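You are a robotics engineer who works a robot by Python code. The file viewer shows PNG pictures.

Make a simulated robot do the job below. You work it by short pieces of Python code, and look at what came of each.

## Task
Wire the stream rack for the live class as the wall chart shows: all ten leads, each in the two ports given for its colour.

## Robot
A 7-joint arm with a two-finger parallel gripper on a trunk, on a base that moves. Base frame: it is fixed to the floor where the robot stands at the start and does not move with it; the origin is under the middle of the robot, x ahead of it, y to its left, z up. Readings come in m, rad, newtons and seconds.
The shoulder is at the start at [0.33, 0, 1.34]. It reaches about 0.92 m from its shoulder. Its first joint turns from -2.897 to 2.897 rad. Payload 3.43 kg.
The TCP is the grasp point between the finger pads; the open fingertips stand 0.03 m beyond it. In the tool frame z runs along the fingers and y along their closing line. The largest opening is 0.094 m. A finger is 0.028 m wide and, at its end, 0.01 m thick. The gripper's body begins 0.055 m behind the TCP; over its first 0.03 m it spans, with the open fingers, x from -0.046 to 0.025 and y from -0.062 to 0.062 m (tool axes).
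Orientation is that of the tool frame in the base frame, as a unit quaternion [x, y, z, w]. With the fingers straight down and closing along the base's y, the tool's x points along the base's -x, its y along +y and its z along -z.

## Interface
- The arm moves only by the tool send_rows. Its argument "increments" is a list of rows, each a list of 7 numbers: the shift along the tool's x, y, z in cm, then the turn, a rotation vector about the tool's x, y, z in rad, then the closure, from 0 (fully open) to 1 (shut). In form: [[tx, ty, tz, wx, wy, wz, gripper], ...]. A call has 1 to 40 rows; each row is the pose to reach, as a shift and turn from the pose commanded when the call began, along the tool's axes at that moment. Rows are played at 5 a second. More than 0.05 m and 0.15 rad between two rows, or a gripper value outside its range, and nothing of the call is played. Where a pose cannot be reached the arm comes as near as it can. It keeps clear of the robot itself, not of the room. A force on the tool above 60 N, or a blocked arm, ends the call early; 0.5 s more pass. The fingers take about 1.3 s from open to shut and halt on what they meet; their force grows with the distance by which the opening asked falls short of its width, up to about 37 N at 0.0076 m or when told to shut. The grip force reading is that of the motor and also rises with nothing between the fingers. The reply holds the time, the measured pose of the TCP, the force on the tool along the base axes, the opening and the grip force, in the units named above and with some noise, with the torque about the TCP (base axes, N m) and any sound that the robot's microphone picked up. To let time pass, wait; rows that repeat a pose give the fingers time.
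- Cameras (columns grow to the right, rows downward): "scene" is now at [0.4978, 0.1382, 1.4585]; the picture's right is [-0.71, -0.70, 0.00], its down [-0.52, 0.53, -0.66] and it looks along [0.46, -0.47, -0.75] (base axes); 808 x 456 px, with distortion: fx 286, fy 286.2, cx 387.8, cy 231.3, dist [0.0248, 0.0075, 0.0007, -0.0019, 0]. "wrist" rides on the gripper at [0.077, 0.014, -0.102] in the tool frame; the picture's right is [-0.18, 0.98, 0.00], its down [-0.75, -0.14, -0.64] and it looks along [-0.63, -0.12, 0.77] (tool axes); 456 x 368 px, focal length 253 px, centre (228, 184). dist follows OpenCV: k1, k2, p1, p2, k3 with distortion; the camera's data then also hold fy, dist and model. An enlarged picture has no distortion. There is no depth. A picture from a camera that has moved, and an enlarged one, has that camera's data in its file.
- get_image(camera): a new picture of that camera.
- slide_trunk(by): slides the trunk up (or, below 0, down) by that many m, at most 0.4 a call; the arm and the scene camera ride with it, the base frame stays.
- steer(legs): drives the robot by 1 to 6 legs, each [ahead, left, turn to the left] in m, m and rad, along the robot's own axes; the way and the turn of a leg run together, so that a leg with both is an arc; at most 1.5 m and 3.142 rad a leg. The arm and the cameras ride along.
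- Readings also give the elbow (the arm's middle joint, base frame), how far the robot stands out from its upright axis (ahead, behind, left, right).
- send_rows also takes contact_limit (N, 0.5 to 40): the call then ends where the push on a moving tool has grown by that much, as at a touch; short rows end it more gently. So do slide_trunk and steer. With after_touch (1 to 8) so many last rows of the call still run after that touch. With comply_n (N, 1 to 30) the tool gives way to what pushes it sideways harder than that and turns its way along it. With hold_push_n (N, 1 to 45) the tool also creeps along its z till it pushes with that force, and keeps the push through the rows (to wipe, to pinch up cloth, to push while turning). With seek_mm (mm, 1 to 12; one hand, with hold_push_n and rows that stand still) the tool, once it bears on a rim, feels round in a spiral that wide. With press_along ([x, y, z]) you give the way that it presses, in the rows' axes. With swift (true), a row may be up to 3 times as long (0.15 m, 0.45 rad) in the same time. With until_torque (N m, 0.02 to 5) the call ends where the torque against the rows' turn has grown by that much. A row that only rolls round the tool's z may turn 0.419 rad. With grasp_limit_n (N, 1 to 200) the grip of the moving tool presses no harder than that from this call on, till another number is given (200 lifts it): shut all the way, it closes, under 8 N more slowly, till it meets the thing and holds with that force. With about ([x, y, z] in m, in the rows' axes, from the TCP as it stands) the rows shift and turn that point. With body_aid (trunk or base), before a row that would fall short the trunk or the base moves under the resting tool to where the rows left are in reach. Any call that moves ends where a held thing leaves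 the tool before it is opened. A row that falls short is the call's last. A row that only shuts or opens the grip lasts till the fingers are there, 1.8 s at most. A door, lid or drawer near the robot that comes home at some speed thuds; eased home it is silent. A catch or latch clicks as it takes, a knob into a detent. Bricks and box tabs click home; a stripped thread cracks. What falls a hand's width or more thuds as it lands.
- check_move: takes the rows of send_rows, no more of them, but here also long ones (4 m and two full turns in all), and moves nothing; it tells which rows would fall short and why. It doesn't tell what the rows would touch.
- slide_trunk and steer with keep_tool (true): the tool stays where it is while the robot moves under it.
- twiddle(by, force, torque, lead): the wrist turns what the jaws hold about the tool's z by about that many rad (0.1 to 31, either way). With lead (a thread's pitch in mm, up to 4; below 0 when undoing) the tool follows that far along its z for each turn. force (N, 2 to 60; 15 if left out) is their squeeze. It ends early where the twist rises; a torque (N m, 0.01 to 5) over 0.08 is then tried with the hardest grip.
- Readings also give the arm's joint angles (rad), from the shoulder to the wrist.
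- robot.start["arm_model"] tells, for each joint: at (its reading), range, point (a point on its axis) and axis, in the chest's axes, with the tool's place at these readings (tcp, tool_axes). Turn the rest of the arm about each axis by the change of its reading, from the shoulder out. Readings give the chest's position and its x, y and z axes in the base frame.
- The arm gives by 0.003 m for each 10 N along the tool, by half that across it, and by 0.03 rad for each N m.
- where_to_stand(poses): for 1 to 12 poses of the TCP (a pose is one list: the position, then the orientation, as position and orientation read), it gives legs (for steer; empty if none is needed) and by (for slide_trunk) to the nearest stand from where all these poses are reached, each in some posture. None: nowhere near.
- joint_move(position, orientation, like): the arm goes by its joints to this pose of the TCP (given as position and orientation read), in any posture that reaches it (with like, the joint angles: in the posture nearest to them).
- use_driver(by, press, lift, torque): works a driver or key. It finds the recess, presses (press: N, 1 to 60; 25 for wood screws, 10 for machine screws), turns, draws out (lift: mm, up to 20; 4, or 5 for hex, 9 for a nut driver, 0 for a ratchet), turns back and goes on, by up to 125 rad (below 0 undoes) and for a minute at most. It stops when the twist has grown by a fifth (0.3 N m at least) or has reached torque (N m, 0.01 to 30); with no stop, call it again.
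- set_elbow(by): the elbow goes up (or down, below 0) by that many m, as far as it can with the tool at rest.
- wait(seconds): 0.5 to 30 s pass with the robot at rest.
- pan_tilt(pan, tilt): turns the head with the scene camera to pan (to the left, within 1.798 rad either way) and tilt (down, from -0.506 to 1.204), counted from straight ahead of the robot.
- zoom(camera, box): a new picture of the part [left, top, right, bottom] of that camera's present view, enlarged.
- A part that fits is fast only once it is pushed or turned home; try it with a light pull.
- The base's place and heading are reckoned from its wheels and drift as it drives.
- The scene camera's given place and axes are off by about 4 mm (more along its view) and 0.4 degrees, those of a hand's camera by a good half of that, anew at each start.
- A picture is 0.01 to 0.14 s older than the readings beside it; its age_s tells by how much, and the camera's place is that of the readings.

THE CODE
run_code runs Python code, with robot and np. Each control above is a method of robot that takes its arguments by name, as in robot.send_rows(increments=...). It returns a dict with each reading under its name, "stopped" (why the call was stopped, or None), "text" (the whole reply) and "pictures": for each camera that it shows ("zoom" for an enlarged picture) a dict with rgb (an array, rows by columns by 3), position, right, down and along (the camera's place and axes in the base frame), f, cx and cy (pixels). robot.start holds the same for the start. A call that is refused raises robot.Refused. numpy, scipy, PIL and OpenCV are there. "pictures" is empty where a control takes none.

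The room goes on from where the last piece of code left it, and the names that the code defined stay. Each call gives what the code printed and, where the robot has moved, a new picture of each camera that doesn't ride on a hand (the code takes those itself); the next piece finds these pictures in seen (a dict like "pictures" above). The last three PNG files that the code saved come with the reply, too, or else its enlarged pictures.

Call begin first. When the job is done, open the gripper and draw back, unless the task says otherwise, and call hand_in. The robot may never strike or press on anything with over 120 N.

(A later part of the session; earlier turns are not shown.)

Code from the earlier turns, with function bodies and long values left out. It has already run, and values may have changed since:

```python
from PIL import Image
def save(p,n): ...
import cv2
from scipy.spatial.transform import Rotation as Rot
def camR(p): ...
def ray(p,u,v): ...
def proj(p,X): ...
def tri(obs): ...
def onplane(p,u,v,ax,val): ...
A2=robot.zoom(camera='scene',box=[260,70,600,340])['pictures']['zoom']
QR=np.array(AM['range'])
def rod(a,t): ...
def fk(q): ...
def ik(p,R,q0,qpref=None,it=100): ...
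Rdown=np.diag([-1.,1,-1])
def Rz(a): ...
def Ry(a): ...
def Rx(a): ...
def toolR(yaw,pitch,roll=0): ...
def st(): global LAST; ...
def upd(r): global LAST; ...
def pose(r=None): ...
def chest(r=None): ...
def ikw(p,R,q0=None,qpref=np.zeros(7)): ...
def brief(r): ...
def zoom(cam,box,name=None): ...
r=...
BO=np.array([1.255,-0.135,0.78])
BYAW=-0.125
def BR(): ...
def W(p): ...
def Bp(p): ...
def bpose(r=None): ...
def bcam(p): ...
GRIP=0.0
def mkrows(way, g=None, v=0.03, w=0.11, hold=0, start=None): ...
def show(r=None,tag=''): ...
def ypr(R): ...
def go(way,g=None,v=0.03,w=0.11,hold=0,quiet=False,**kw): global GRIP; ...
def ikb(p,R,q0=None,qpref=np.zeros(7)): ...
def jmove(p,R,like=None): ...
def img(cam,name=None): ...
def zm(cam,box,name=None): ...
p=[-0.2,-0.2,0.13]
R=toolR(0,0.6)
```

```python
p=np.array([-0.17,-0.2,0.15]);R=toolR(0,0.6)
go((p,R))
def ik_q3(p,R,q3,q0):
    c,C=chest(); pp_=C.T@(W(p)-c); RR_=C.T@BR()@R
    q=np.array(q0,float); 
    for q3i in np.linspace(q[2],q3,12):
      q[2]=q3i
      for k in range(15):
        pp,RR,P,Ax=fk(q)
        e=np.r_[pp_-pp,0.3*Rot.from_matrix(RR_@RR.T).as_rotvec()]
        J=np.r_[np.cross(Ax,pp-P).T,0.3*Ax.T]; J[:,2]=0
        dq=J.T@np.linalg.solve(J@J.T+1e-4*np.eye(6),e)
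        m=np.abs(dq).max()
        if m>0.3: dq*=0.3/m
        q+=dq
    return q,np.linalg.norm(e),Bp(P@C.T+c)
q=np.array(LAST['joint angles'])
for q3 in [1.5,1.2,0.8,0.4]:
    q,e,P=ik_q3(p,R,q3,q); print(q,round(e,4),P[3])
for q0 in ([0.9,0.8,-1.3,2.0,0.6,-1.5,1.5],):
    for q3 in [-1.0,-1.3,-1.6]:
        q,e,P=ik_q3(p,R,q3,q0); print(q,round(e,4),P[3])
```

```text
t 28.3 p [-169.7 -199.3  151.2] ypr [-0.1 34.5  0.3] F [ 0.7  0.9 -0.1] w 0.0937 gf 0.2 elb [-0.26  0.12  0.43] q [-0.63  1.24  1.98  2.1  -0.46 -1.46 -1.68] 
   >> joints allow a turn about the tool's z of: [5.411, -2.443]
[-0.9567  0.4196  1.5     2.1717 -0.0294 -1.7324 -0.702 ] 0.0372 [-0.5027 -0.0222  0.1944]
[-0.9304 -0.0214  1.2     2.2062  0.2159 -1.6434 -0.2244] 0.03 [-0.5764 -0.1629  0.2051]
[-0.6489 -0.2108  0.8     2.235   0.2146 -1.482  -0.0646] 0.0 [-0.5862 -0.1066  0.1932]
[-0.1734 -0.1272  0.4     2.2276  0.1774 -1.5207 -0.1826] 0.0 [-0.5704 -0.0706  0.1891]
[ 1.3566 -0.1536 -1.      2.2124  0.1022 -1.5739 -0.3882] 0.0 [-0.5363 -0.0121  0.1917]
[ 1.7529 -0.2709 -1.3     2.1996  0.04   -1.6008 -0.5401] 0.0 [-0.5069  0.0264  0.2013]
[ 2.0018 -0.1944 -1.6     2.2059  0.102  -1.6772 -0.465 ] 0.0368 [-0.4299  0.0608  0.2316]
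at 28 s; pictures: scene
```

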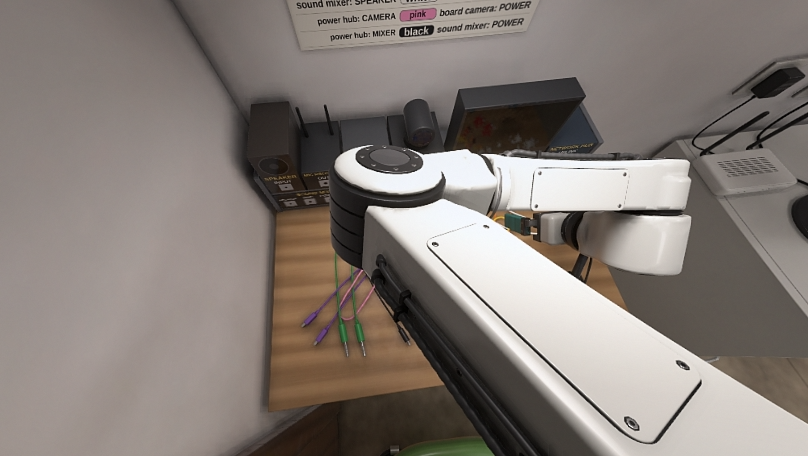

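```python
def nullpath(p,R,q0,sgn,n=80,step=0.1):
    c,C=chest(); pp_=C.T@(W(p)-c); RR_=C.T@BR()@R
    q=np.array(q0,float); out=[]; prev=None
    for i in range(n):
        for k in range(5):
            pp,RR,P,Ax=fk(q)
            e=np.r_[pp_-pp,0.3*Rot.from_matrix(RR_@RR.T).as_rotvec()]
            J=np.r_[np.cross(Ax,pp-P).T,0.3*Ax.T]
            q=q+np.linalg.pinv(J)@e
        out.append((q.copy(),Bp(P@C.T+c)))
        nv=np.linalg.svd(J)[2][-1]
        if prev is None:
            de=fk(q+1e-3*nv)[2][3]-P[3]
            if de[2]*sgn<0: nv=-nv
        elif nv@prev<0: nv=-nv
        prev=nv; q=q+step*nv
    return out
for q,P in nullpath(p,R,LAST['joint angles'],-1,n=100)[::4]: print(np.round(q,2),np.round(P[3],2),bool(np.all((q>QR[:,0])&(q<QR[:,1]))))
```

```text
[-0.63  1.23  1.98  2.1  -0.47 -1.46 -1.68] [-0.26  0.12  0.42] True
[-0.77  1.02  1.87  2.12 -0.36 -1.54 -1.42] [-0.31  0.13  0.36] True
[-0.91  0.8   1.79  2.14 -0.24 -1.6  -1.16] [-0.37  0.12  0.3 ] True
[-1.06  0.57  1.75  2.17 -0.12 -1.62 -0.9 ] [-0.43  0.1   0.25] True
[-1.25  0.36  1.77  2.19 -0.01 -1.61 -0.65] [-0.48  0.05  0.21] True
[-1.52  0.22  1.93  2.21  0.07 -1.59 -0.47] [-0.52  0.01  0.2 ] True
[-1.81  0.15  2.17  2.21  0.1  -1.57 -0.38] [-0.54 -0.01  0.19] True
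[-2.11  0.12  2.43  2.22  0.12 -1.56 -0.33] [-0.55 -0.03  0.19] True
[-2.4   0.11  2.7   2.22  0.14 -1.55 -0.29] [-0.55 -0.04  0.19] False
[-2.69  0.1   2.97  2.22  0.15 -1.54 -0.26] [-0.56 -0.05  0.19] False
[-2.98  0.11  3.24  2.22  0.16 -1.53 -0.23] [-0.56 -0.06  0.19] False
[-3.28  0.12  3.51  2.23  0.18 -1.52 -0.19] [-0.57 -0.07  0.19] False
[-3.57  0.16  3.77  2.23  0.19 -1.51 -0.13] [-0.58 -0.09  0.19] False
[-3.87  0.24  4.    2.24  0.22 -1.47 -0.03] [-0.59 -0.12  0.2 ] False
[-4.12  0.4   4.13  2.25  0.27 -1.4   0.16] [-0.61 -0.18  0.21] False
[-4.31  0.63  4.14  2.25  0.3  -1.28  0.41] [-0.61 -0.25  0.25] False
[-4.45  0.85  4.1   2.25  0.31 -1.16  0.67] [-0.6  -0.32  0.3 ] False
[-4.59  1.07  4.02  2.25  0.27 -1.03  0.94] [-0.58 -0.37  0.36] False
[-4.72  1.26  3.93  2.23  0.2  -0.92  1.22] [-0.54 -0.4   0.42] False
[-4.85  1.43  3.82  2.21  0.1  -0.83  1.51] [-0.49 -0.41  0.48] False
[-4.98  1.57  3.71  2.19 -0.03 -0.76  1.8 ] [-0.45 -0.41  0.53] False
[-5.13  1.68  3.58  2.16 -0.17 -0.72  2.1 ] [-0.4  -0.39  0.57] False
[-5.28  1.78  3.45  2.13 -0.31 -0.7   2.4 ] [-0.36 -0.36  0.6 ] False
[-5.45  1.85  3.3   2.1  -0.43 -0.72  2.7 ] [-0.31 -0.33  0.63] False
[-5.64  1.89  3.13  2.08 -0.54 -0.76  2.98] [-0.27 -0.28  0.64] False
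at 28 s; pictures: none, as the robot has not moved
```

```python
def jpath(qa,qb,n=20):
    c,C=chest(); T=[];E=[]
    for s in np.linspace(0,1,n):
        pp,RR,P,Ax=fk(np.array(qa)*(1-s)+np.array(qb)*s); T.append(Bp(C@pp+c)); E.append(Bp(C@P[3]+c))
    T=np.array(T);E=np.array(E)
    return T.min(0),T.max(0),E.min(0),E.max(0)
qa=np.array(LAST['joint angles'])
def ik0(p,R,q0): return ikb(p,R,q0,None)
q1=ik0(p,R,[-1.06,0.57,1.75,2.17,-0.12,-1.62,-0.9])[0]
q2=ik0(p,R,[0.2,-0.2,0.07,2.25,0.18,-1.47,-0.26])[0]
p3=np.array([-0.15,-0.05,0.12]);R3=toolR(0,0.5)
q3,e,P=ik0(p3,R3,[0.9,0.5,-1.1,2.0,0.4,-1.4,0.4]);print(q3,e,P[3])
for a,b in [(qa,q1),(q1,q2),(q2,q3)]: print(b,jpath(a,b))
```

```text
[ 1.2141 -0.2733 -1.245   2.0988 -0.2271 -1.4969 -0.1088] 2.85911258383718e-06 [-0.556   0.0412  0.201 ]
[-1.0575  0.5729  1.7456  2.1672 -0.1193 -1.6213 -0.8963] (array([-0.1803, -0.207 ,  0.1408]), array([-0.1699, -0.1978,  0.1507]), array([-0.429 ,  0.0956,  0.2461]), array([-0.258 ,  0.1321,  0.4254]))
[ 0.1917 -0.1072  0.0659  2.2242  0.1605 -1.535  -0.2316] (array([-0.17  , -0.2853,  0.15  ]), array([-0.1213, -0.2   ,  0.2474]), array([-0.563 , -0.067 ,  0.1886]), array([-0.4192,  0.0956,  0.2461]))
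[ 1.2141 -0.2733 -1.245   2.0988 -0.2271 -1.4969 -0.1088] (array([-0.18  , -0.2   ,  0.1055]), array([-0.15, -0.05,  0.15]), array([-0.5761, -0.0561,  0.1886]), array([-0.556 ,  0.0412,  0.201 ]))
at 28 s; pictures: none, as the robot has not moved
```

```python
jmove(p,R,q1); jmove(p,R,q2)
p3=np.array([-0.12,-0.05,0.12]);R3=toolR(0,0.4)
go((p3,R3))
for sg in (1,-1):
  for q,P in nullpath(p3,R3,LAST['joint angles'],sg,n=44)[::4]: print(np.round(q,2),np.round(P[3],2),bool(np.all((q>QR[:,0])&(q<QR[:,1]))))
```

```text
t 30.4 p [-170.  -199.9  149. ] ypr [-0.4 34.4 -0.1] F [-0.3  0.3  0. ] w 0.0937 gf 0.1 elb [-0.43  0.1   0.25] q [-1.07  0.57  1.75  2.17 -0.13 -1.62 -0.89] 
 t 34.3 p [-169.9 -199.6  149.4] ypr [-0.1 34.2 -0.2] F [ 0.1 -0.3  0. ] w 0.0937 gf 0.1 elb [-0.56 -0.06  0.19] q [ 0.19 -0.11  0.06  2.23  0.15 -1.54 -0.22] 
 t 35.9 p [-119.4  -50.   120. ] ypr [-0.1 23.   0.1] F [-0.6  0.4  0.8] w 0.0937 gf 0.1 elb [-0.52 -0.05  0.19] q [-0.03  0.02 -0.18  2.01 -0.07 -1.64  0.18] 
   >> joints allow a turn about the tool's z of: [2.793, -3.142]
[-0.03  0.02 -0.18  2.01 -0.07 -1.64  0.18] [-0.52 -0.05  0.19] True
[-0.31  0.02  0.1   2.01 -0.08 -1.64  0.17] [-0.52 -0.04  0.19] True
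[-0.59  0.03  0.39  2.01 -0.08 -1.64  0.16] [-0.52 -0.04  0.19] True
[-0.87  0.04  0.68  2.01 -0.09 -1.64  0.15] [-0.52 -0.04  0.19] True
[-1.14  0.06  0.97  2.   -0.1  -1.64  0.12] [-0.51 -0.03  0.19] True
[-1.37  0.14  1.25  1.99 -0.16 -1.63  0.03] [-0.51 -0.    0.2 ] True
[-1.4   0.34  1.44  1.96 -0.29 -1.59 -0.19] [-0.5   0.07  0.21] True
[-1.34  0.58  1.57  1.94 -0.43 -1.51 -0.44] [-0.47  0.13  0.25] True
[-1.25  0.81  1.69  1.91 -0.56 -1.4  -0.67] [-0.44  0.18  0.3 ] True
[-1.15  1.03  1.82  1.89 -0.67 -1.27 -0.9 ] [-0.39  0.21  0.36] True
[-1.03  1.25  1.96  1.88 -0.76 -1.12 -1.12] [-0.35  0.22  0.43] True
[-0.03  0.02 -0.18  2.01 -0.07 -1.64  0.18] [-0.52 -0.05  0.19] True
[ 0.25  0.02 -0.47  2.01 -0.07 -1.64  0.18] [-0.52 -0.05  0.19] True
[ 0.53  0.03 -0.75  2.01 -0.06 -1.64  0.19] [-0.52 -0.05  0.19] True
[ 0.81  0.03 -1.04  2.01 -0.05 -1.64  0.2 ] [-0.52 -0.06  0.19] True
[ 1.08  0.05 -1.33  2.02 -0.04 -1.64  0.23] [-0.52 -0.06  0.19] True
[ 1.32  0.12 -1.62  2.03  0.01 -1.64  0.31] [-0.51 -0.09  0.19] True
[ 1.36  0.33 -1.81  2.05  0.13 -1.61  0.53] [-0.5  -0.16  0.21] True
[ 1.3   0.57 -1.93  2.08  0.26 -1.54  0.78] [-0.48 -0.23  0.24] True
[ 1.22  0.81 -2.03  2.1   0.36 -1.43  1.03] [-0.44 -0.29  0.29] True
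[ 1.11  1.04 -2.14  2.11  0.44 -1.3   1.28] [-0.4  -0.32  0.36] True
[ 0.99  1.26 -2.27  2.12  0.47 -1.15  1.52] [-0.35 -0.33  0.42] True
at 36 s; pictures: scene
```

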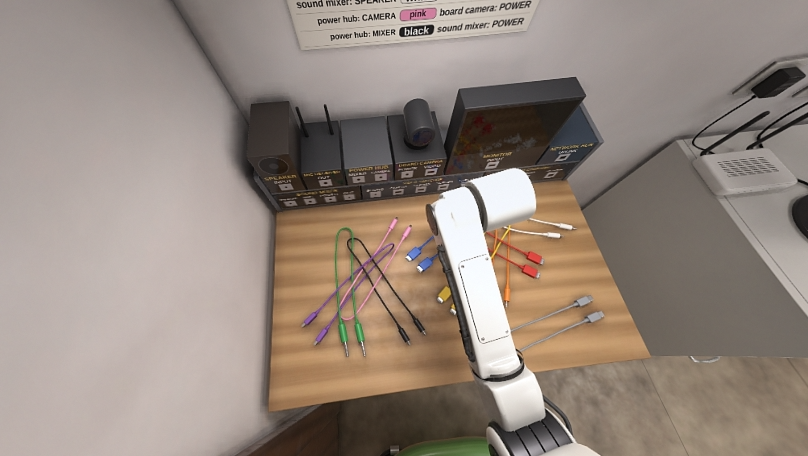

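```python
qa=ik0(p3,R3,[1.32,0.12,-1.62,2.03,0.01,-1.64,0.31])[0]
qb=ik0(p3,R3,[1.22,0.81,-2.03,2.1,0.36,-1.43,1.03])[0]
print(jpath(LAST['joint angles'],qa),jpath(qa,qb))
jmove(p3,R3,qa); jmove(p3,R3,qb)
go(([-0.13,-0.05,0.09],toolR(0,0.7)))
w=img('wrist','a.png')
```

```text
(array([-0.1203, -0.05  ,  0.12  ]), array([-0.1052, -0.0411,  0.1354]), array([-0.5164, -0.0888,  0.191 ]), array([-0.5032, -0.0469,  0.1931])) (array([-0.12, -0.05,  0.12]), array([-0.1023, -0.039 ,  0.134 ]), array([-0.5144, -0.2853,  0.1928]), array([-0.4448, -0.0888,  0.2923]))
 t 39.1 p [-121.1  -50.5  119.1] ypr [-0.1 23.1  0.1] F [ 0.1 -0.3  0.7] w 0.0937 gf 0.0 elb [-0.52 -0.07  0.19] q [ 1.27  0.08 -1.54  2.03 -0.03 -1.64  0.26] 
 t 41.4 p [-120.4  -50.6  118.8] ypr [ 0.1 23.   0.2] F [ 0.5 -0.1  0.6] w 0.0937 gf 0.2 elb [-0.45 -0.28  0.28] q [ 1.23  0.77 -2.02  2.1   0.35 -1.45  0.99] 
 t 42.6 p [-129.1  -48.1   89.8] ypr [ 0.  40.2 -0.2] F [1.2 0.3 0. ] w 0.0937 gf 0.1 elb [-0.51 -0.27  0.26] q [ 1.46  0.7  -2.31  2.03 -0.12 -1.14  1.09] 
   >> joints allow a turn about the tool's z of: [2.443, -4.887]
at 43 s; pictures: scene, a.png
```

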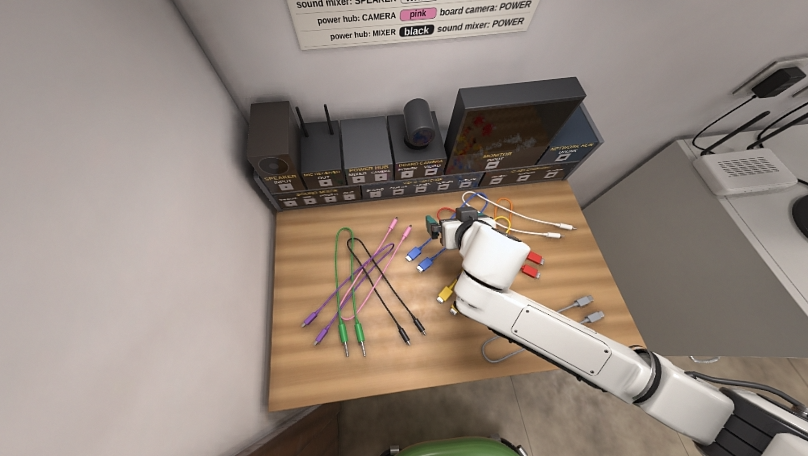

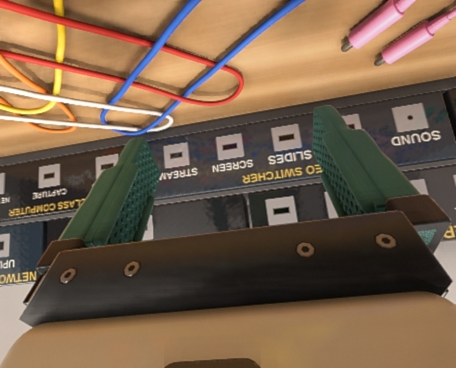

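```python
z1=zm('wrist',[150,110,330,230]); Image.fromarray(z1['rgb'][::-1,::-1]).save('a.png'); print(z1['rgb'].shape,z1['f'])
z2=zm('wrist',[250,110,320,165]); Image.fromarray(z2['rgb'][::-1,::-1]).save('b.png'); print(z2['rgb'].shape,z2['f'])
z3=zm('scene',[560,285,620,330],'c.png'); print(z3['rgb'].shape,z3['f'])
```

```text
(368, 456, 3) 639.9
(368, 456, 3) 1645.5
(455, 808, 3) 2906.5
at 43 s; pictures: a.png, b.png, c.png
```

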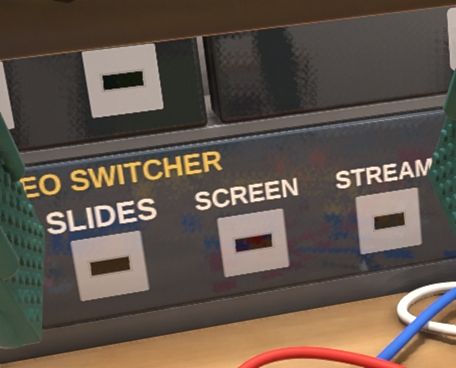

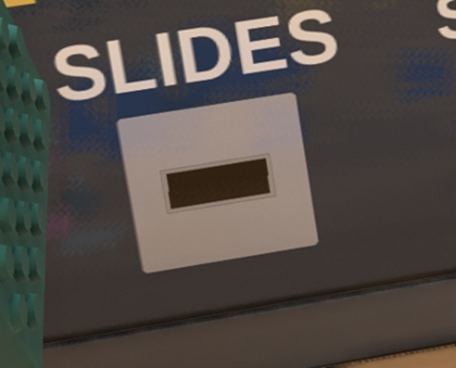

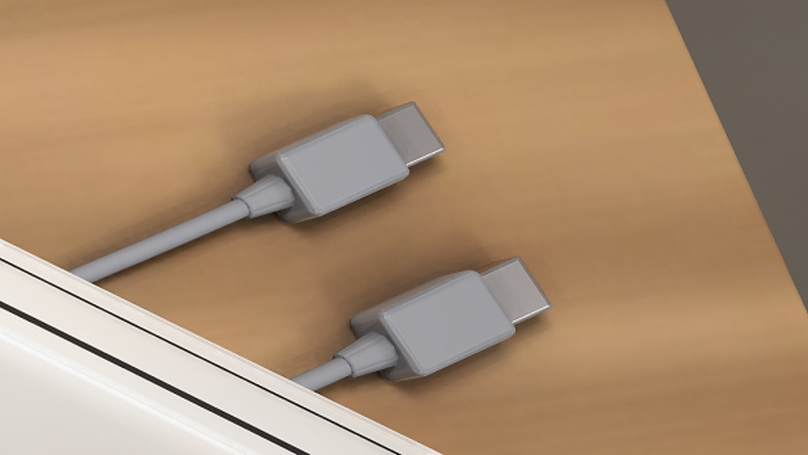

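```python
def ortho(p,origin,ex,ey,w,h,res):
    # image whose columns run along ex, rows along ey, centred on origin
    nx,ny=int(round(w/res)),int(round(h/res))
    xs=(np.arange(nx)-(nx-1)/2)*res; ys=(np.arange(ny)-(ny-1)/2)*res
    X=np.array(origin)+xs[None,:,None]*np.array(ex)+ys[:,None,None]*np.array(ey)
    c=(X-p['position'])@camR(p); x=c[...,0]/c[...,2]; y=c[...,1]/c[...,2]
    if 'dist' in p:
        k1,k2,p1,p2,k3=p['dist']; r2=x*x+y*y; k=1+k1*r2+k2*r2*r2+k3*r2**3
        x,y=x*k+2*p1*x*y+p2*(r2+2*x*x), y*k+p1*(r2+2*y*y)+2*p2*x*y
    u=x*p['f']+p['cx']-PIXOFF; v=y*p.get('fy',p['f'])+p['cy']-PIXOFF
    u[c[...,2]<0]=-10
    return cv2.remap(p['rgb'],u.astype(np.float32),v.astype(np.float32),cv2.INTER_CUBIC)
PIXOFF=0.5
def grid(im,x0,y0,sx,sy,res,step,col=(0,255,255)):
    # x0,y0: values at picture centre; sx,sy: sign of value along cols/rows
    im=im.copy();ny,nx=im.shape[:2]
    for val in np.arange(np.ceil((x0-nx*res/2)/step),np.floor((x0+nx*res/2)/step)+1)*step:
        u=int(round((nx-1)/2+sx*(val-x0)/res)); cv2.line(im,(u,0),(u,8),col,1); cv2.putText(im,str(int(round(val*1000))),(u-12,20),0,0.35,col,1,cv2.LINE_AA)
        for val2 in np.arange(np.ceil((y0-ny*res/2)/step),np.floor((y0+ny*res/2)/step)+1)*step:
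            v=int(round((ny-1)/2+sy*(val2-y0)/res)); cv2.circle(im,(u,v),1,col,-1)
    for val in np.arange(np.ceil((y0-ny*res/2)/step),np.floor((y0+ny*res/2)/step)+1)*step:
        v=int(round((ny-1)/2+sy*(val-y0)/res)); cv2.line(im,(0,v),(8,v),col,1); cv2.putText(im,str(int(round(val*1000))),(10,v+4),0,0.35,col,1,cv2.LINE_AA)
    return im
def sv(im,n): Image.fromarray(np.ascontiguousarray(im)).save(n)
a=ortho(bcam(A2),[0,0,0.07],[0,-1,0],[0,0,-1],0.8,0.18,0.0006)
b=ortho(z1,[0,0,0.07],[0,-1,0],[0,0,-1],0.8,0.18,0.0006)
sv(np.vstack([grid(a,0,0.07,-1,-1,0.0006,0.05),grid(b,0,0.07,-1,-1,0.0006,0.05)]),'a.png')
print({k:v for k,v in z1.items() if k!='rgb'})
```

```text
{'position': array([-0.2536, -0.0361,  0.12  ]), 'right': array([0.1407, 0.983 , 0.1173]), 'down': array([ 0.1625, -0.1398,  0.9767]), 'along': array([ 0.9767, -0.1184, -0.1794]), 'f': 639.9, 'cx': 197.6, 'cy': 219.5, 'age_s': 0.093}
at 43 s; pictures: a.png
```

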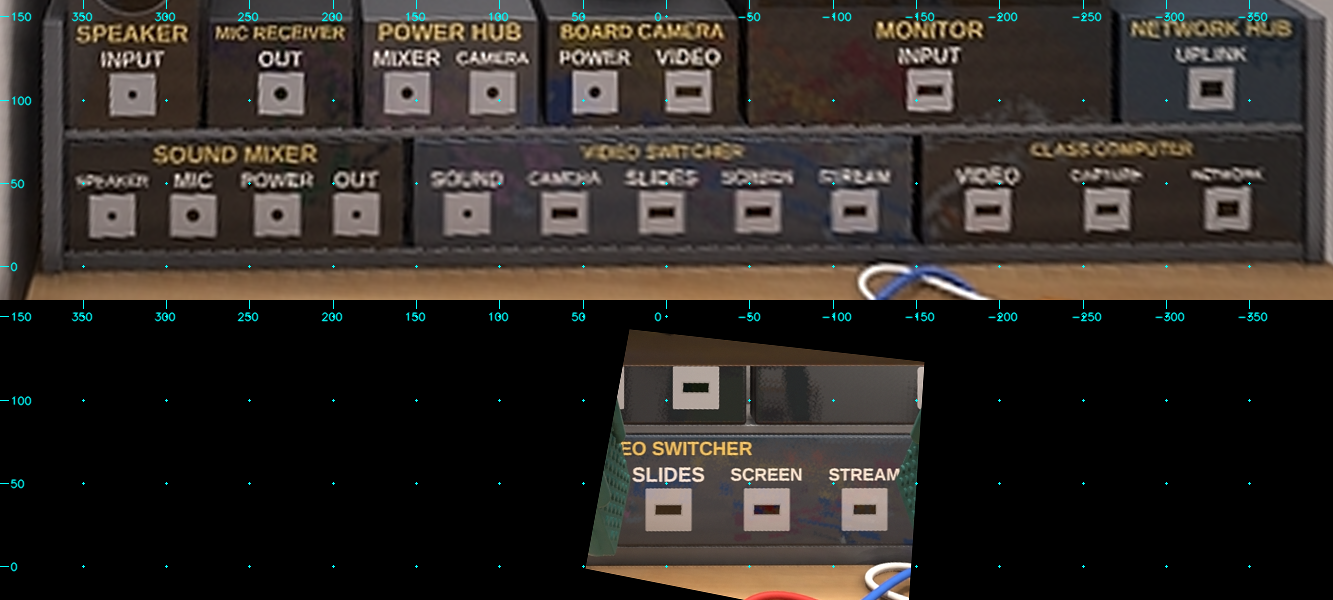

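```python
PORT={}
for k,y in dict(mixSPK=333,mixMIC=284,mixPOW=234,mixOUT=186,swSND=119.5,swCAM=61,swSLI=3,swSCR=-55,swSTR=-113,pcVID=-193,pcCAP=-265,pcNET=-337).items(): PORT[k]=np.array([0,(y-5)/1000,0.034])
for k,y in dict(spkIN=320,micOUT=231,hubMIX=156,hubCAM=104,camPOW=43,camVID=-13,monIN=-158,netUP=-327).items(): PORT[k]=np.array([0,(y-5)/1000,0.107])
def find_plate(z,c,dbg=None):
    res=0.00015
    o=ortho(z,c,[0,-1,0],[0,0,-1],0.056,0.05,res)
    g=cv2.GaussianBlur(o,(0,0),1.2).astype(float); mn=g.min(2)
    n=mn.shape; cen=mn[n[0]//2-70:n[0]//2+70,n[1]//2-70:n[1]//2+70]
    hi=np.percentile(cen,70); lo=np.percentile(mn[mn>0],25) if (mn>0).any() else 0
    m=(mn>(hi+lo)/2).astype(np.uint8)
    m=cv2.morphologyEx(m,cv2.MORPH_OPEN,np.ones((7,7),np.uint8))
    cs,_=cv2.findContours(m,cv2.RETR_EXTERNAL,cv2.CHAIN_APPROX_NONE)
    best=None
    for ct in cs:
        A=cv2.contourArea(ct)*res*res*1e6
        (u,v),(a,b),an=cv2.minAreaRect(ct)
        if 580<A<820 and A/(a*b*res*res*1e6)>0.95 and max(a,b)/min(a,b)<1.2:
            M=cv2.moments(ct);u,v=M['m10']/M['m00'],M['m01']/M['m00']
            x,y,w_,h_=cv2.boundingRect(ct)
            best=(np.array(c)+np.array([0,-(u-(n[1]-1)/2)*res,-(v-(n[0]-1)/2)*res]),w_*res,h_*res)
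            cv2.drawContours(o,[ct],0,(255,0,0),1)
    if dbg is not None: dbg.append(o[::2,::2])
    return best
OBS=[]
def obs_ports(cam='wrist',names=None,dbg=None,fix=lambda p:p):
    w=fix(img(cam)); H,Wd=w['rgb'].shape[:2]; out={}
    for k in (names or PORT):
        c=PORT[k]
        if (c-w['position'])@w['along']<0.03: continue
        cor=proj(w,[c+[0,a*0.024,b*0.022] for a in(-1,1) for b in(-1,1)]); u,v=proj(w,c)
        if not(20<u<Wd-20 and 15<v<(245 if cam=='wrist' else H-15)): continue
        box=[max(0,cor[:,0].min()),max(0,cor[:,1].min()),min(Wd,cor[:,0].max()),min(H,cor[:,1].max())]
        z0=zm(cam,box); z=fix(z0); b=find_plate(z,c,dbg)
        if b is None: continue
        d=camR(z).T@(b[0]-z['position']); d=d/d[2]
        OBS.append(dict(k=k,cam=cam,pos=z0['position'],R=camR(z0),d=d[:2],t=LAST['clock'],q=LAST['joint angles']))
        out[k]=(np.round((b[0]-c)*1000,1)[1:].tolist(),round(b[1]*1000,1),round(b[2]*1000,1))
    return out
def mosaic(L,n,name):
    if not L: return
    h=max(a.shape[0] for a in L);w=max(a.shape[1] for a in L)
    M=np.zeros((h*((len(L)+n-1)//n),w*min(n,len(L)),3),np.uint8)
    for i,a in enumerate(L): M[(i//n)*h:(i//n)*h+a.shape[0],(i%n)*w:(i%n)*w+a.shape[1]]=a
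    sv(M,name)
import time
t0=time.time();D=[]
print(obs_ports(dbg=D),time.time()-t0); mosaic(D,6,'a.png')
```

```text
{'swSND': ([2.9, -0.0], 27.9, 25.6), 'swSLI': ([0.7, 0.2], 27.6, 25.6), 'swSCR': ([-0.1, 0.3], 27.6, 25.5), 'swSTR': ([-0.9, 0.4], 27.4, 25.5), 'pcCAP': ([-1.4, 0.6], 27.0, 25.3), 'camVID': ([0.3, 0.4], 27.7, 25.5)} 7.980229377746582
at 43 s; pictures: a.png
```

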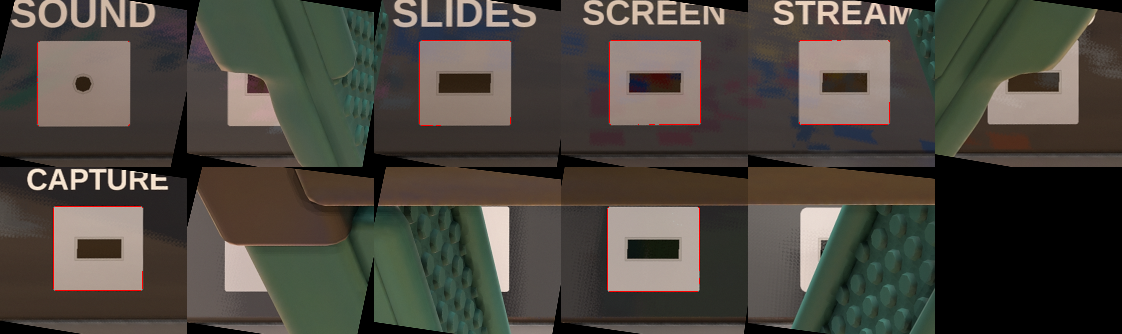

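```python
import datetime; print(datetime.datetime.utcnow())
for p_,ypr_ in [([-0.11,-0.12,0.13],(0.0,0.9,0.0)),([-0.10,-0.27,0.13],(0.0,0.9,0.0)),([-0.10,-0.30,0.09],(0.3,0.6,0.0)),([-0.11,-0.16,0.10],(-0.4,0.7,0.3)),([-0.08,-0.02,0.11],(0.4,0.55,-0.3)),([-0.11,0.08,0.13],(0.0,0.9,0.0)),([-0.10,0.17,0.13],(0.4,0.9,0.2))]:
    go((p_,toolR(*ypr_)),hold=2)
    print(obs_ports())
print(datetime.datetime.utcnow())
```

```text
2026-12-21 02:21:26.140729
 t 43.7 p [-111.8 -121.1  131.5] ypr [-0.1 51.3 -0.1] F [ 0.4 -0.5  0.1] w 0.0937 gf 0.0 elb [-0.55 -0.31  0.29] q [ 1.61  0.81 -2.32  2.05 -0.22 -0.9   1.12] 
   >> joints allow a turn about the tool's z of: [2.618, -4.887]
{'swCAM': ([3.8, -1.7], 28.0, 25.8), 'swSLI': ([2.0, -1.3], 27.9, 25.8), 'swSCR': ([0.6, -1.1], 27.7, 25.8), 'swSTR': ([-0.6, -0.8], 27.7, 25.5), 'pcVID': ([-1.7, -0.4], 27.6, 25.6), 'pcCAP': ([-2.3, -0.1], 27.1, 25.5), 'pcNET': ([-3.3, 0.2], 27.1, 25.5), 'camPOW': ([3.2, -0.8], 28.0, 25.8), 'monIN': ([-1.3, -0.5], 27.6, 25.6), 'netUP': ([-3.3, -0.2], 27.1, 25.5)}
 t 45.2 p [ -97.3 -270.9  129.2] ypr [ 0.  51.7  0. ] F [ 0.1 -0.1 -0.3] w 0.0937 gf 0.1 elb [-0.57 -0.36  0.35] q [ 1.69  1.02 -2.22  1.88 -0.01 -0.55  1.06] 
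   >> joints allow a turn about the tool's z of: [4.712, -5.236]
{'swSTR': ([2.3, 0.4], 27.7, 25.5), 'pcVID': ([0.9, 0.8], 27.7, 25.8), 'pcCAP': ([0.2, 1.1], 27.1, 25.5), 'pcNET': ([-1.1, 1.5], 27.1, 25.3), 'netUP': ([-1.0, 0.7], 27.1, 25.5)}
 t 46.5 p [-101.7 -300.1   89.5] ypr [17.3 34.2  0. ] F [ 0.  -0.3 -0.3] w 0.0937 gf 0.1 elb [-0.47 -0.41  0.48] q [ 1.35  1.42 -2.44  1.73  0.45 -0.25  0.96] 
   >> joints allow a turn about the tool's z of: [3.491, -5.76]
{'swSCR': ([5.6, -1.8], 28.0, 25.8), 'pcCAP': ([-0.1, -1.2], 27.6, 25.6)}
 t 48.7 p [-109.4 -158.8  100.9] ypr [-23.2  40.   17.4] F [-0.1 -0.1 -0.1] w 0.0937 gf 0.0 elb [-0.55 -0.31  0.29] q [ 1.62  0.8  -2.24  1.99 -0.02 -0.95  1.45] 
   >> joints allow a turn about the tool's z of: [2.443, -5.411]
{'swSCR': ([2.0, 0.8], 27.6, 25.6), 'swSTR': ([1.1, 1.1], 27.6, 25.6), 'pcVID': ([0.3, 1.6], 27.4, 25.6), 'pcCAP': ([0.1, 1.9], 27.0, 25.5), 'monIN': ([0.6, 1.2], 27.4, 25.6)}
 t 51.5 p [-79.6 -20.4 110. ] ypr [ 22.9  31.4 -17.6] F [-0.3  0.  -0.1] w 0.0937 gf 0.0 elb [-0.36 -0.3   0.36] q [ 0.96  1.06 -2.22  1.98  0.16 -1.2   1.02] 
   >> joints allow a turn about the tool's z of: [4.538, -4.538]
{'swSLI': ([2.2, -3.4], 28.2, 25.9), 'swSCR': ([0.4, -3.1], 27.9, 25.8), 'swSTR': ([-1.0, -2.7], 27.7, 25.9), 'camVID': ([1.7, -2.1], 28.0, 26.1)}
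 t 53.3 p [-110.5   80.6  129.4] ypr [ 0.2 51.3  0.1] F [-0.2  0.2  0.1] w 0.0937 gf 0.0 elb [-0.42 -0.22  0.26] q [ 0.98  0.69 -2.2   1.96 -0.35 -1.32  1.44] 
   >> joints allow a turn about the tool's z of: [2.094, -5.236]
{'mixPOW': ([1.4, -2.4], 28.2, 25.9), 'mixOUT': ([0.8, -2.2], 28.2, 25.9), 'swSND': ([-0.6, -1.9], 27.9, 25.8), 'swCAM': ([-1.5, -1.6], 27.7, 25.6), 'swSLI': ([-2.6, -1.4], 27.6, 25.6), 'swSCR': ([-3.4, -1.1], 27.4, 25.5), 'swSTR': ([-4.0, -0.9], 27.4, 25.6), 'micOUT': ([2.3, -1.3], 27.9, 25.9), 'hubCAM': ([-0.5, -1.1], 27.9, 25.8), 'camPOW': ([-1.9, -1.0], 27.7, 25.8)}
 t 54.8 p [-98.4 169.8 131.9] ypr [22.8 52.  11.3] F [-0.3 -0.1  0.2] w 0.0937 gf 0.1 elb [-0.38 -0.22  0.27] q [ 0.86  0.75 -2.13  1.9  -0.18 -0.89  1.36] 
   >> joints allow a turn about the tool's z of: [2.618, -5.411]
{'mixSPK': ([4.3, -4.0], 28.5, 26.2), 'mixMIC': ([3.0, -3.8], 28.5, 26.2), 'mixPOW': ([0.9, -3.6], 28.3, 26.1), 'mixOUT': ([0.1, -3.5], 28.2, 26.1), 'swSND': ([-1.6, -3.2], 27.9, 25.9), 'micOUT': ([1.7, -2.1], 28.2, 26.2)}
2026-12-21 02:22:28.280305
at 55 s; pictures: scene, 153_zoom.png, 154_zoom.png, 155_zoom.png
```

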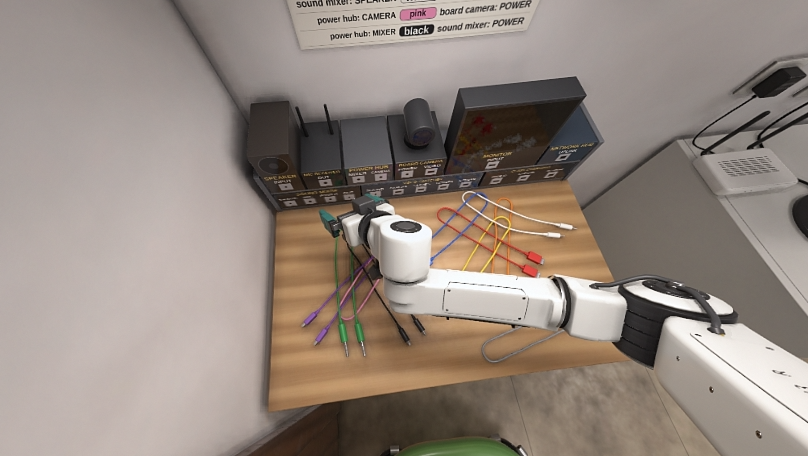

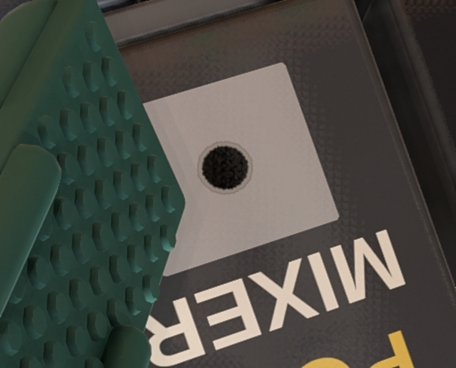

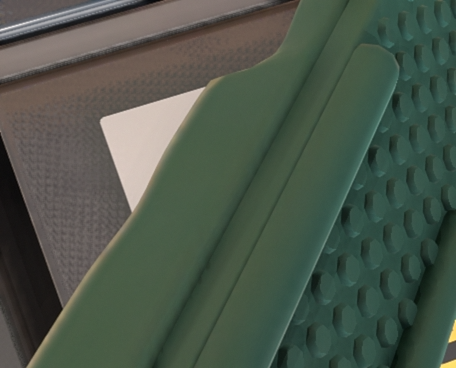

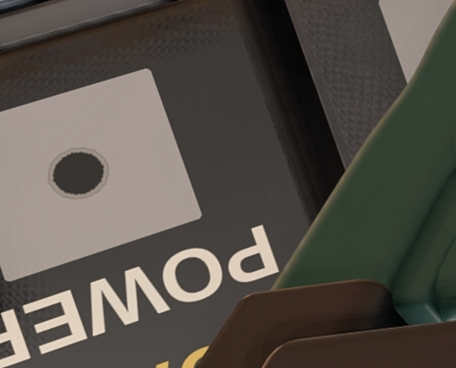

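```python
for p_,ypr_ in [([-0.08,0.25,0.13],(0.25,0.9,0.4)),([-0.06,0.16,0.13],(0.0,0.7,0.0)),([-0.06,0.12,0.09],(-0.5,0.55,0.3)),([-0.2,0.05,0.11],(0,0.9,-0.3)),([-0.06,-0.2,0.13],(0.2,0.7,0.3))]:
    go((p_,toolR(*ypr_)),hold=3)
    print(obs_ports())
from scipy.optimize import least_squares
names=list(PORT)
def ba(obs,usemount=True):
    def unpack(x):
        P={k:np.array([x[0]+x[1]*x[10+i]+(x[2] if PORT[k][2]>0.07 else 0),x[10+i],x[3] if PORT[k][2]<0.07 else x[30]]) for i,k in enumerate(names)}
        return P,x[4:7],x[7:10]
    def res(x):
        P,dt,dr=unpack(x); dR=Rot.from_rotvec(dr).as_matrix(); out=[]
        for o in obs:
            c=(o['R']@dR).T@(P[o['k']]-o['pos']-o['R']@dt)
            out+=list((c[:2]/c[2]-o['d'])*c[2]*1000)
        return np.r_[out,dt*1000/3*0.3,dr/0.004*0.3]
    x0=np.r_[0,0,0,0.034,np.zeros(6),[PORT[k][1] for k in names],0.107]
    s=least_squares(res,x0,x_scale=0.001)
    return s,unpack(s.x)
s,(P_,dt,dr)=ba(OBS)
print(s.x[:10]*1000,s.x[30],np.sqrt(np.mean(s.fun[:-6]**2)))
for k in names: print(k,P_[k]*1000)
rs=s.fun[:-6].reshape(-1,2); ts=np.array([o['t'] for o in OBS])
for t in np.unique(ts): print(t,rs[ts==t].mean(0),rs[ts==t].std(0))
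sv(np.zeros((8,8,3),np.uint8),'a.png')
```

```text
t 56.9 p [-80.5 251.5 128.8] ypr [14.5 51.4 23. ] F [ 0.1  0.1 -0. ] w 0.0937 gf 0.1 elb [-0.38 -0.14  0.24] q [ 0.58  0.58 -1.85  1.71 -0.22 -0.89  1.52] 
   >> joints allow a turn about the tool's z of: [2.094, -5.76]
{'mixSPK': ([0.4, -1.3], 28.8, 26.5), 'mixMIC': ([-1.1, -1.1], 28.5, 26.4), 'mixPOW': ([-3.3, -0.9], 28.3, 26.2), 'mixOUT': ([-4.1, -0.7], 28.2, 26.2), 'spkIN': ([0.7, 1.1], 28.5, 26.4)}
 t 58.6 p [-61.6 157.6 129.5] ypr [ 0.3 40.3 -0. ] F [ 0.1 -0.1  0. ] w 0.0937 gf 0.1 elb [-0.34 -0.14  0.27] q [ 0.53  0.7  -1.8   1.78 -0.01 -1.43  1.37] 
   >> joints allow a turn about the tool's z of: [2.094, -5.411]
{'mixMIC': ([4.7, -4.8], 28.6, 26.5), 'mixPOW': ([2.1, -4.4], 28.3, 26.4), 'mixOUT': ([0.9, -4.1], 28.3, 26.4), 'swSND': ([-1.2, -3.6], 28.0, 26.2), 'swCAM': ([-2.6, -3.2], 27.9, 26.1), 'swSLI': ([-4.1, -2.8], 27.7, 26.1), 'hubMIX': ([-0.4, -1.9], 28.2, 26.2), 'camVID': ([-4.3, -1.5], 27.7, 25.9)}
 t 60.5 p [-60.6 120.8  91.4] ypr [-28.9  31.3  17.2] F [-0.  -0.2 -0.1] w 0.0937 gf 0.0 elb [-0.4  -0.13  0.24] q [ 0.62  0.5  -1.67  1.7  -0.06 -1.38  1.71] 
   >> joints allow a turn about the tool's z of: [1.571, -5.934]
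{'mixOUT': ([0.1, -1.5], 28.2, 26.4), 'swSND': ([-1.7, -1.1], 28.0, 26.2), 'swCAM': ([-2.5, -0.6], 27.7, 26.1)}
 t 62.8 p [-199.5   49.6  108.6] ypr [ -0.1  51.5 -17.3] F [ 0.  -0.2  0.4] w 0.0937 gf 0.1 elb [-0.42 -0.24  0.27] q [ 1.    0.74 -2.5   2.03 -0.49 -1.64  1.45] 
   >> joints allow a turn about the tool's z of: [1.745, -4.712]
{'mixPOW': ([3.1, -1.3], 27.9, 25.8), 'swCAM': ([0.9, -1.4], 27.7, 25.6), 'swSLI': ([-0.2, -1.4], 27.6, 25.5), 'swSCR': ([-1.0, -1.4], 27.6, 25.5), 'swSTR': ([-1.6, -1.4], 27.4, 25.5), 'pcVID': ([-2.2, -1.4], 27.4, 25.5), 'pcCAP': ([-2.3, -1.5], 27.0, 25.3), 'hubCAM': ([1.6, -0.9], 27.7, 25.6), 'camPOW': ([0.4, -1.0], 27.6, 25.6), 'camVID': ([-0.6, -1.1], 27.4, 25.6), 'monIN': ([-2.1, -1.5], 27.4, 25.6)}
 t 65.5 p [ -60.7 -202.2  131.8] ypr [11.3 40.4 17.2] F [ 0.5  0.  -0.1] w 0.0937 gf 0.1 elb [-0.43 -0.4   0.47] q [ 1.27  1.4  -2.37  1.78  0.27 -0.17  1.45] 
   >> joints allow a turn about the tool's z of: [3.142, -5.934]
{'swSLI': ([7.1, -2.5], 28.3, 25.9), 'swSCR': ([4.8, -2.1], 28.0, 25.9), 'swSTR': ([2.9, -1.7], 28.0, 25.8), 'pcVID': ([0.9, -1.2], 27.7, 25.9), 'pcCAP': ([-0.2, -0.6], 27.3, 25.6), 'camVID': ([6.5, -1.3], 28.3, 25.9), 'monIN': ([1.7, -0.9], 27.7, 25.8)}
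[ -3.7595 -11.1191  -0.3736  34.1112  -3.8739  -0.2236   1.7652   0.1654   2.5643   0.5772] 0.10618029042231523 0.6664364170423501
mixSPK [ -7.3341 321.4874  34.1112]
mixMIC [ -6.8093 274.2888  34.1112]
mixPOW [ -6.2518 224.152   34.1112]
mixOUT [ -5.7284 177.0784  34.1112]
swSND [ -4.9939 111.0173  34.1112]
swCAM [-4.3501 53.1195 34.1112]
swSLI [-3.7062 -4.7853 34.1112]
swSCR [ -3.0632 -62.6222  34.1112]
swSTR [  -2.417  -120.7322   34.1112]
pcVID [  -1.5261 -200.8572   34.1112]
pcCAP [  -0.7247 -272.9307   34.1112]
pcNET [   0.0915 -346.3392   34.1112]
spkIN [ -7.5724 309.3148 106.1803]
micOUT [ -6.5899 220.9571 106.1803]
hubMIX [ -5.7779 147.9263 106.1803]
hubCAM [ -5.1988  95.8406 106.1803]
camPOW [ -4.5189  34.6968 106.1803]
camVID [ -3.9049 -20.5228 106.1803]
monIN [  -2.291  -165.6737  106.1803]
netUP [  -0.3962 -336.0809  106.1803]
42.6 [ 0.232  -0.6529] [0.3769 0.3039]
43.7 [ 0.7082 -0.1685] [0.307  0.0904]
45.2 [-0.1276 -1.1949] [0.3718 0.1206]
46.5 [0.6231 0.8466] [0.1782 0.219 ]
48.7 [-0.7083  0.2241] [0.1712 0.235 ]
51.5 [-0.6757 -0.1938] [0.1582 0.0408]
53.3 [ 0.8991 -0.1207] [0.2763 0.1406]
54.8 [0.4372 0.9134] [0.3411 0.2363]
56.9 [-0.3309 -1.3515] [0.3789 0.1265]
58.6 [-0.6586  0.4566] [0.4229 0.1744]
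60.5 [-0.2331  0.5947] [0.1788 0.1788]
62.8 [-0.5157  0.0673] [0.3038 0.4228]
65.5 [-0.1704  0.8342] [0.2402 0.1134]
at 66 s; pictures: scene, a.png
```

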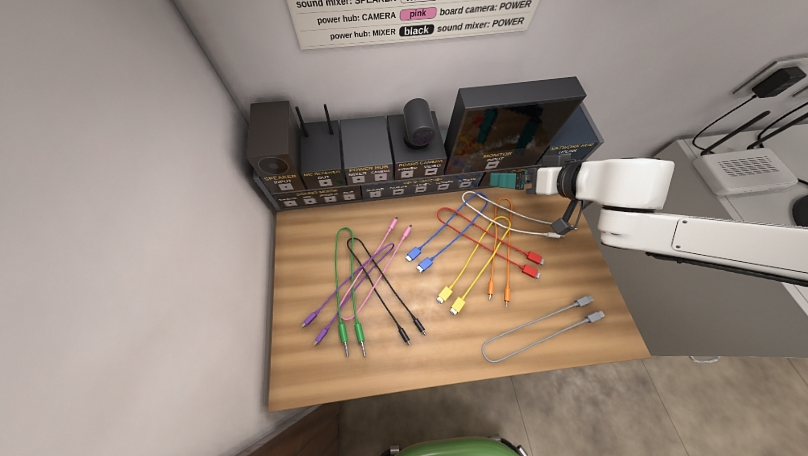

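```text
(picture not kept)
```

```python
def ba2(obs):
    ts=sorted(set(o['t'] for o in obs)); ti={t:i for i,t in enumerate(ts)}
    def unpack(x):
        P={k:np.array([x[0]+x[1]*x[10+i]+(x[2] if PORT[k][2]>0.07 else 0),x[10+i],x[3] if PORT[k][2]<0.07 else x[30]]) for i,k in enumerate(names)}
        return P,x[4:7],x[7:10],x[31:].reshape(-1,6)
    def res(x):
        P,dt,dr,E=unpack(x); dR=Rot.from_rotvec(dr).as_matrix(); out=[]; ER=Rot.from_rotvec(E[:,3:]).as_matrix()
        for o in obs:
            i=ti[o['t']]
            c=(ER[i]@o['R']@dR).T@(P[o['k']]-o['pos']-o['R']@dt-E[i,:3])
            out+=list((c[:2]/c[2]-o['d'])*c[2]*1000/0.06)
        return np.r_[out,dt*1000/2,dr/0.004,E[:,:3].ravel()/0.0007,E[:,3:].ravel()/0.003]
    x0=np.r_[0,0,0,0.034,np.zeros(6),[PORT[k][1] for k in names],0.107,np.zeros(6*len(ts))]
    s=least_squares(res,x0,x_scale=0.001)
    return s,unpack(s.x)
s,(P_,dt,dr,E)=ba2(OBS)
print(s.x[:10]*1000,s.x[30],np.sqrt(np.mean(s.fun[:2*len(OBS)]**2))*0.06)
print(np.round(E*1000,1))
for k in names: print(k,P_[k]*1000)
z=zm('scene',[480,150,620,245],'a.png')
```

```text
[ -3.943  -10.7031  -0.0275  34.4475  -2.0862  -0.205    1.5872   0.1388   0.3454  -0.6731] 0.10643293826489608 0.016275796460844306
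[[-0.8  0.3 -0.  -1.2  1.2  0.6]
 [ 0.2  0.8 -0.   1.  -0.   0.3]
 [-0.5  0.2 -0.4  0.9  2.1 -0.2]
 [ 0.4  0.6  0.5 -0.5 -2.7  1.2]
 [ 0.1 -0.8 -0.5  1.4  0.6 -0.3]
 [ 0.2 -0.7  0.3  0.4 -0.9 -0.9]
 [-0.6  1.   0.3  0.8 -0.2  0.5]
 [-0.6 -0.1  1.   0.2 -1.5  1.7]
 [ 0.6  0.8 -1.2 -0.8  2.6  1.1]
 [ 0.5 -0.7 -0.3 -0.2 -1.6 -0.7]
 [ 0.1 -0.2 -0.2  0.   0.5 -1.4]
 [ 0.4 -0.7 -0.  -1.7 -0.8  1. ]
 [-0.  -0.5  0.7 -0.   0.2 -0.4]]
mixSPK [ -7.405  323.457   34.4475]
mixMIC [ -6.8899 275.3306  34.4475]
mixPOW [ -6.3555 225.4013  34.4475]
mixOUT [ -5.8526 178.4156  34.4475]
swSND [ -5.1459 112.3876  34.4475]
swCAM [-4.5247 54.3502 34.4475]
swSLI [-3.9036 -3.6834 34.4475]
swSCR [ -3.2831 -61.6595  34.4475]
swSTR [  -2.6619 -119.6957   34.4475]
pcVID [  -1.8056 -199.7051   34.4475]
pcCAP [  -1.0347 -271.7267   34.4475]
pcNET [  -0.2539 -344.6746   34.4475]
spkIN [ -7.3031 311.3667 106.4329]
micOUT [ -6.3612 223.3605 106.4329]
hubMIX [ -5.5594 148.4472 106.4329]
hubCAM [ -5.0128  97.3827 106.4329]
camPOW [ -4.3591  36.3022 106.4329]
camVID [ -3.7599 -19.6762 106.4329]
monIN [  -2.2079 -164.6841  106.4329]
netUP [  -0.3895 -334.5789  106.4329]
at 66 s; pictures: a.png
```

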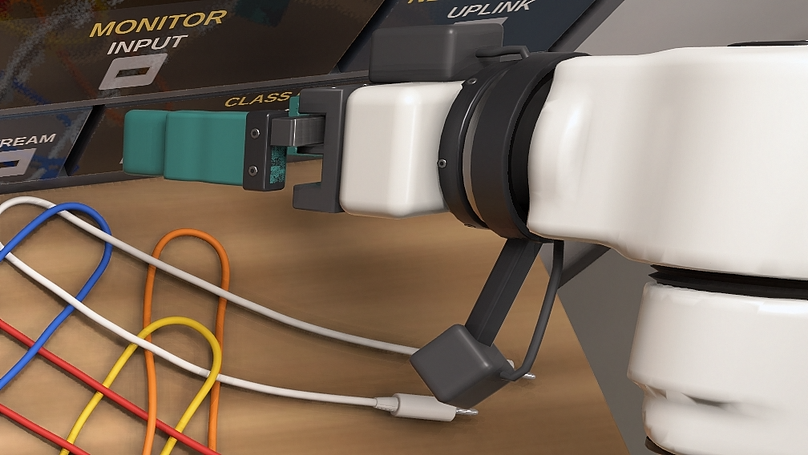

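```python
PW={k:W(P_[k]) for k in names}
BO=W([s.x[0],0,0]); BYAW=BYAW-np.arctan(s.x[1])
PORT={k:Bp(PW[k]) for k in names}
for k in PORT: PORT[k][0]=0
WDT=dt.copy(); WDR=Rot.from_rotvec(dr).as_matrix()
def setR(q,R): q['right'],q['down'],q['along']=R[:,0].copy(),R[:,1].copy(),R[:,2].copy()
def wfix(p):
    q=dict(p); R=camR(p); q['position']=p['position']+R@WDT; setR(q,R@WDR); return q
OBS0=OBS; OBS=[]
print(BO,BYAW)
PARK=([-0.25,-0.42,0.22],toolR(-0.5,0.3))
go(PARK)
r=upd(robot.pan_tilt(pan=-0.25,tilt=1.15))
D=[];print(obs_ports('scene',dbg=D)); mosaic(D,7,'a.png')
```

```text
[ 1.2511 -0.1345  0.78  ] -0.11429727090321619
 t 68.3 p [-250.3 -418.4  218.5] ypr [-28.4  17.2  -0.1] F [-0.  -0.5 -0.4] w 0.0937 gf 0.0 elb [-0.58 -0.42  0.62] q [ 1.69  1.78 -2.27  2.16  0.97 -0.74  1.21] 
   >> joints allow a turn about the tool's z of: [2.967, -4.538]
{'mixSPK': ([3.5, 5.4], 27.0, 25.1), 'mixMIC': ([3.8, 5.2], 27.0, 25.1), 'mixPOW': ([4.1, 5.1], 27.1, 25.1), 'mixOUT': ([4.3, 4.9], 27.1, 24.9), 'swSND': ([4.5, 4.7], 27.1, 25.1), 'swCAM': ([4.7, 4.4], 27.0, 25.1), 'swSLI': ([5.0, 4.3], 27.1, 25.1), 'swSCR': ([5.1, 4.0], 27.1, 25.1), 'swSTR': ([5.4, 3.8], 27.6, 25.5), 'pcVID': ([5.4, 3.5], 27.1, 25.1), 'pcCAP': ([5.6, 3.3], 26.8, 25.1), 'pcNET': ([5.7, 3.0], 27.1, 25.1), 'spkIN': ([3.5, 5.0], 27.0, 25.1), 'micOUT': ([4.0, 4.7], 27.0, 25.1), 'hubMIX': ([4.1, 4.5], 27.0, 25.1), 'hubCAM': ([4.4, 4.3], 27.0, 25.2), 'camPOW': ([4.7, 4.1], 27.1, 25.2), 'camVID': ([4.9, 3.9], 27.0, 25.1), 'monIN': ([5.2, 3.4], 27.4, 25.3), 'netUP': ([5.3, 2.9], 27.0, 25.1)}
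at 69 s; pictures: scene, a.png
```

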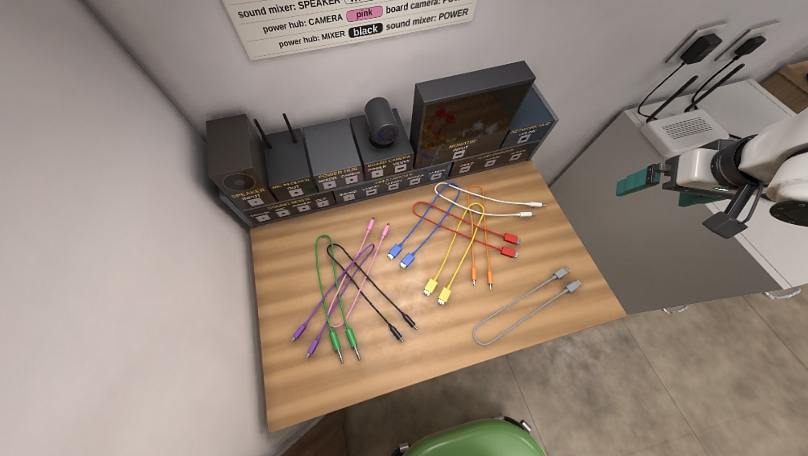

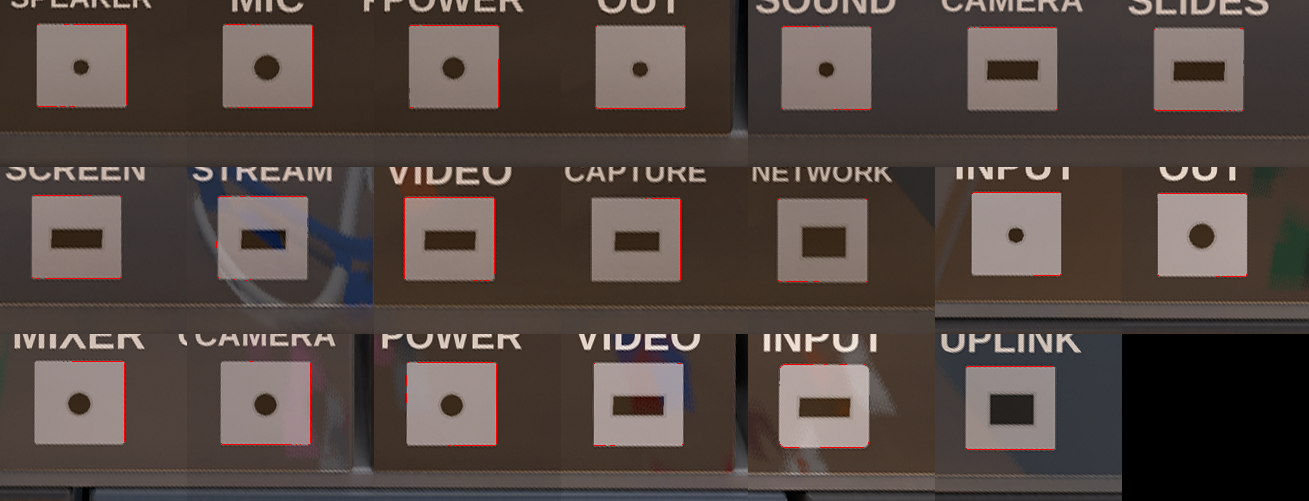

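```python
def fit_scene(obs):
    def res(x):
        dR=Rot.from_rotvec(x[3:]).as_matrix(); out=[]
        for o in obs:
            c=(o['R']@dR).T@(PORT[o['k']]-o['pos']-o['R']@x[:3]); out+=list((c[:2]/c[2]-o['d'])*c[2]*1000/0.15)
        return np.r_[out,x[:3]/0.004,x[3:]/0.007]
    s=least_squares(res,np.zeros(6),x_scale=0.001); print(s.x*1000,np.sqrt(np.mean(s.fun[:-6]**2))*0.15); return s.x
SOBS=[o for o in OBS if o['cam']=='scene']
xs=fit_scene(SOBS); SDT=xs[:3]; SDR=Rot.from_rotvec(xs[3:]).as_matrix()
def sfix(p):
    q=dict(p); R=camR(p); q['position']=p['position']+R@SDT; setR(q,R@SDR); return q
def zat(cam,pts,name=None,pad=0):
    fx=sfix if cam=='scene' else wfix
    w=fx(img(cam)); uv=np.atleast_2d(proj(w,pts)); H,Wd=w['rgb'].shape[:2]
    box=[max(0,uv[:,0].min()-pad),max(0,uv[:,1].min()-pad),min(Wd,uv[:,0].max()+pad),min(H,uv[:,1].max()+pad)]
    return fx(zm(cam,box,name))
def tmap(cx=-0.21,cy=0,w=0.82,h=0.48,z=0.005,res=0.0007,name='map.png',step=0.05,nx=2,ny=1,cam='scene'):
    out=None
    for i in range(nx):
        for j in range(ny):
            y0=cy-w/2+w*i/nx;y1=y0+w/nx;x0=cx-h/2+h*j/ny;x1=x0+h/ny
            zz=zat(cam,[[a,b,z] for a in(x0,x1) for b in(y0,y1)],pad=2)
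            o=ortho(zz,[cx,cy,z],[0,-1,0],[-1,0,0],w,h,res)
            m=cv2.erode((o.sum(2)>0).astype(np.uint8),np.ones((5,5),np.uint8))>0
            if out is None: out=o
            else: out[m]=o[m]
    if name: sv(grid(out,cy,cx,-1,-1,res,step),name)
    return out
M0=tmap(nx=3,ny=2)
z=zat('scene',[[-0.32,0.33,0],[-0.24,0.25,0.01],[-0.32,0.25,0],[-0.24,0.33,0.01]],'a.png')
```

```text
[ 4.1124  0.8738  1.8604 -0.0609  1.0624 -1.7954] 0.041531553247780156
at 69 s; pictures: map.png, a.png
```

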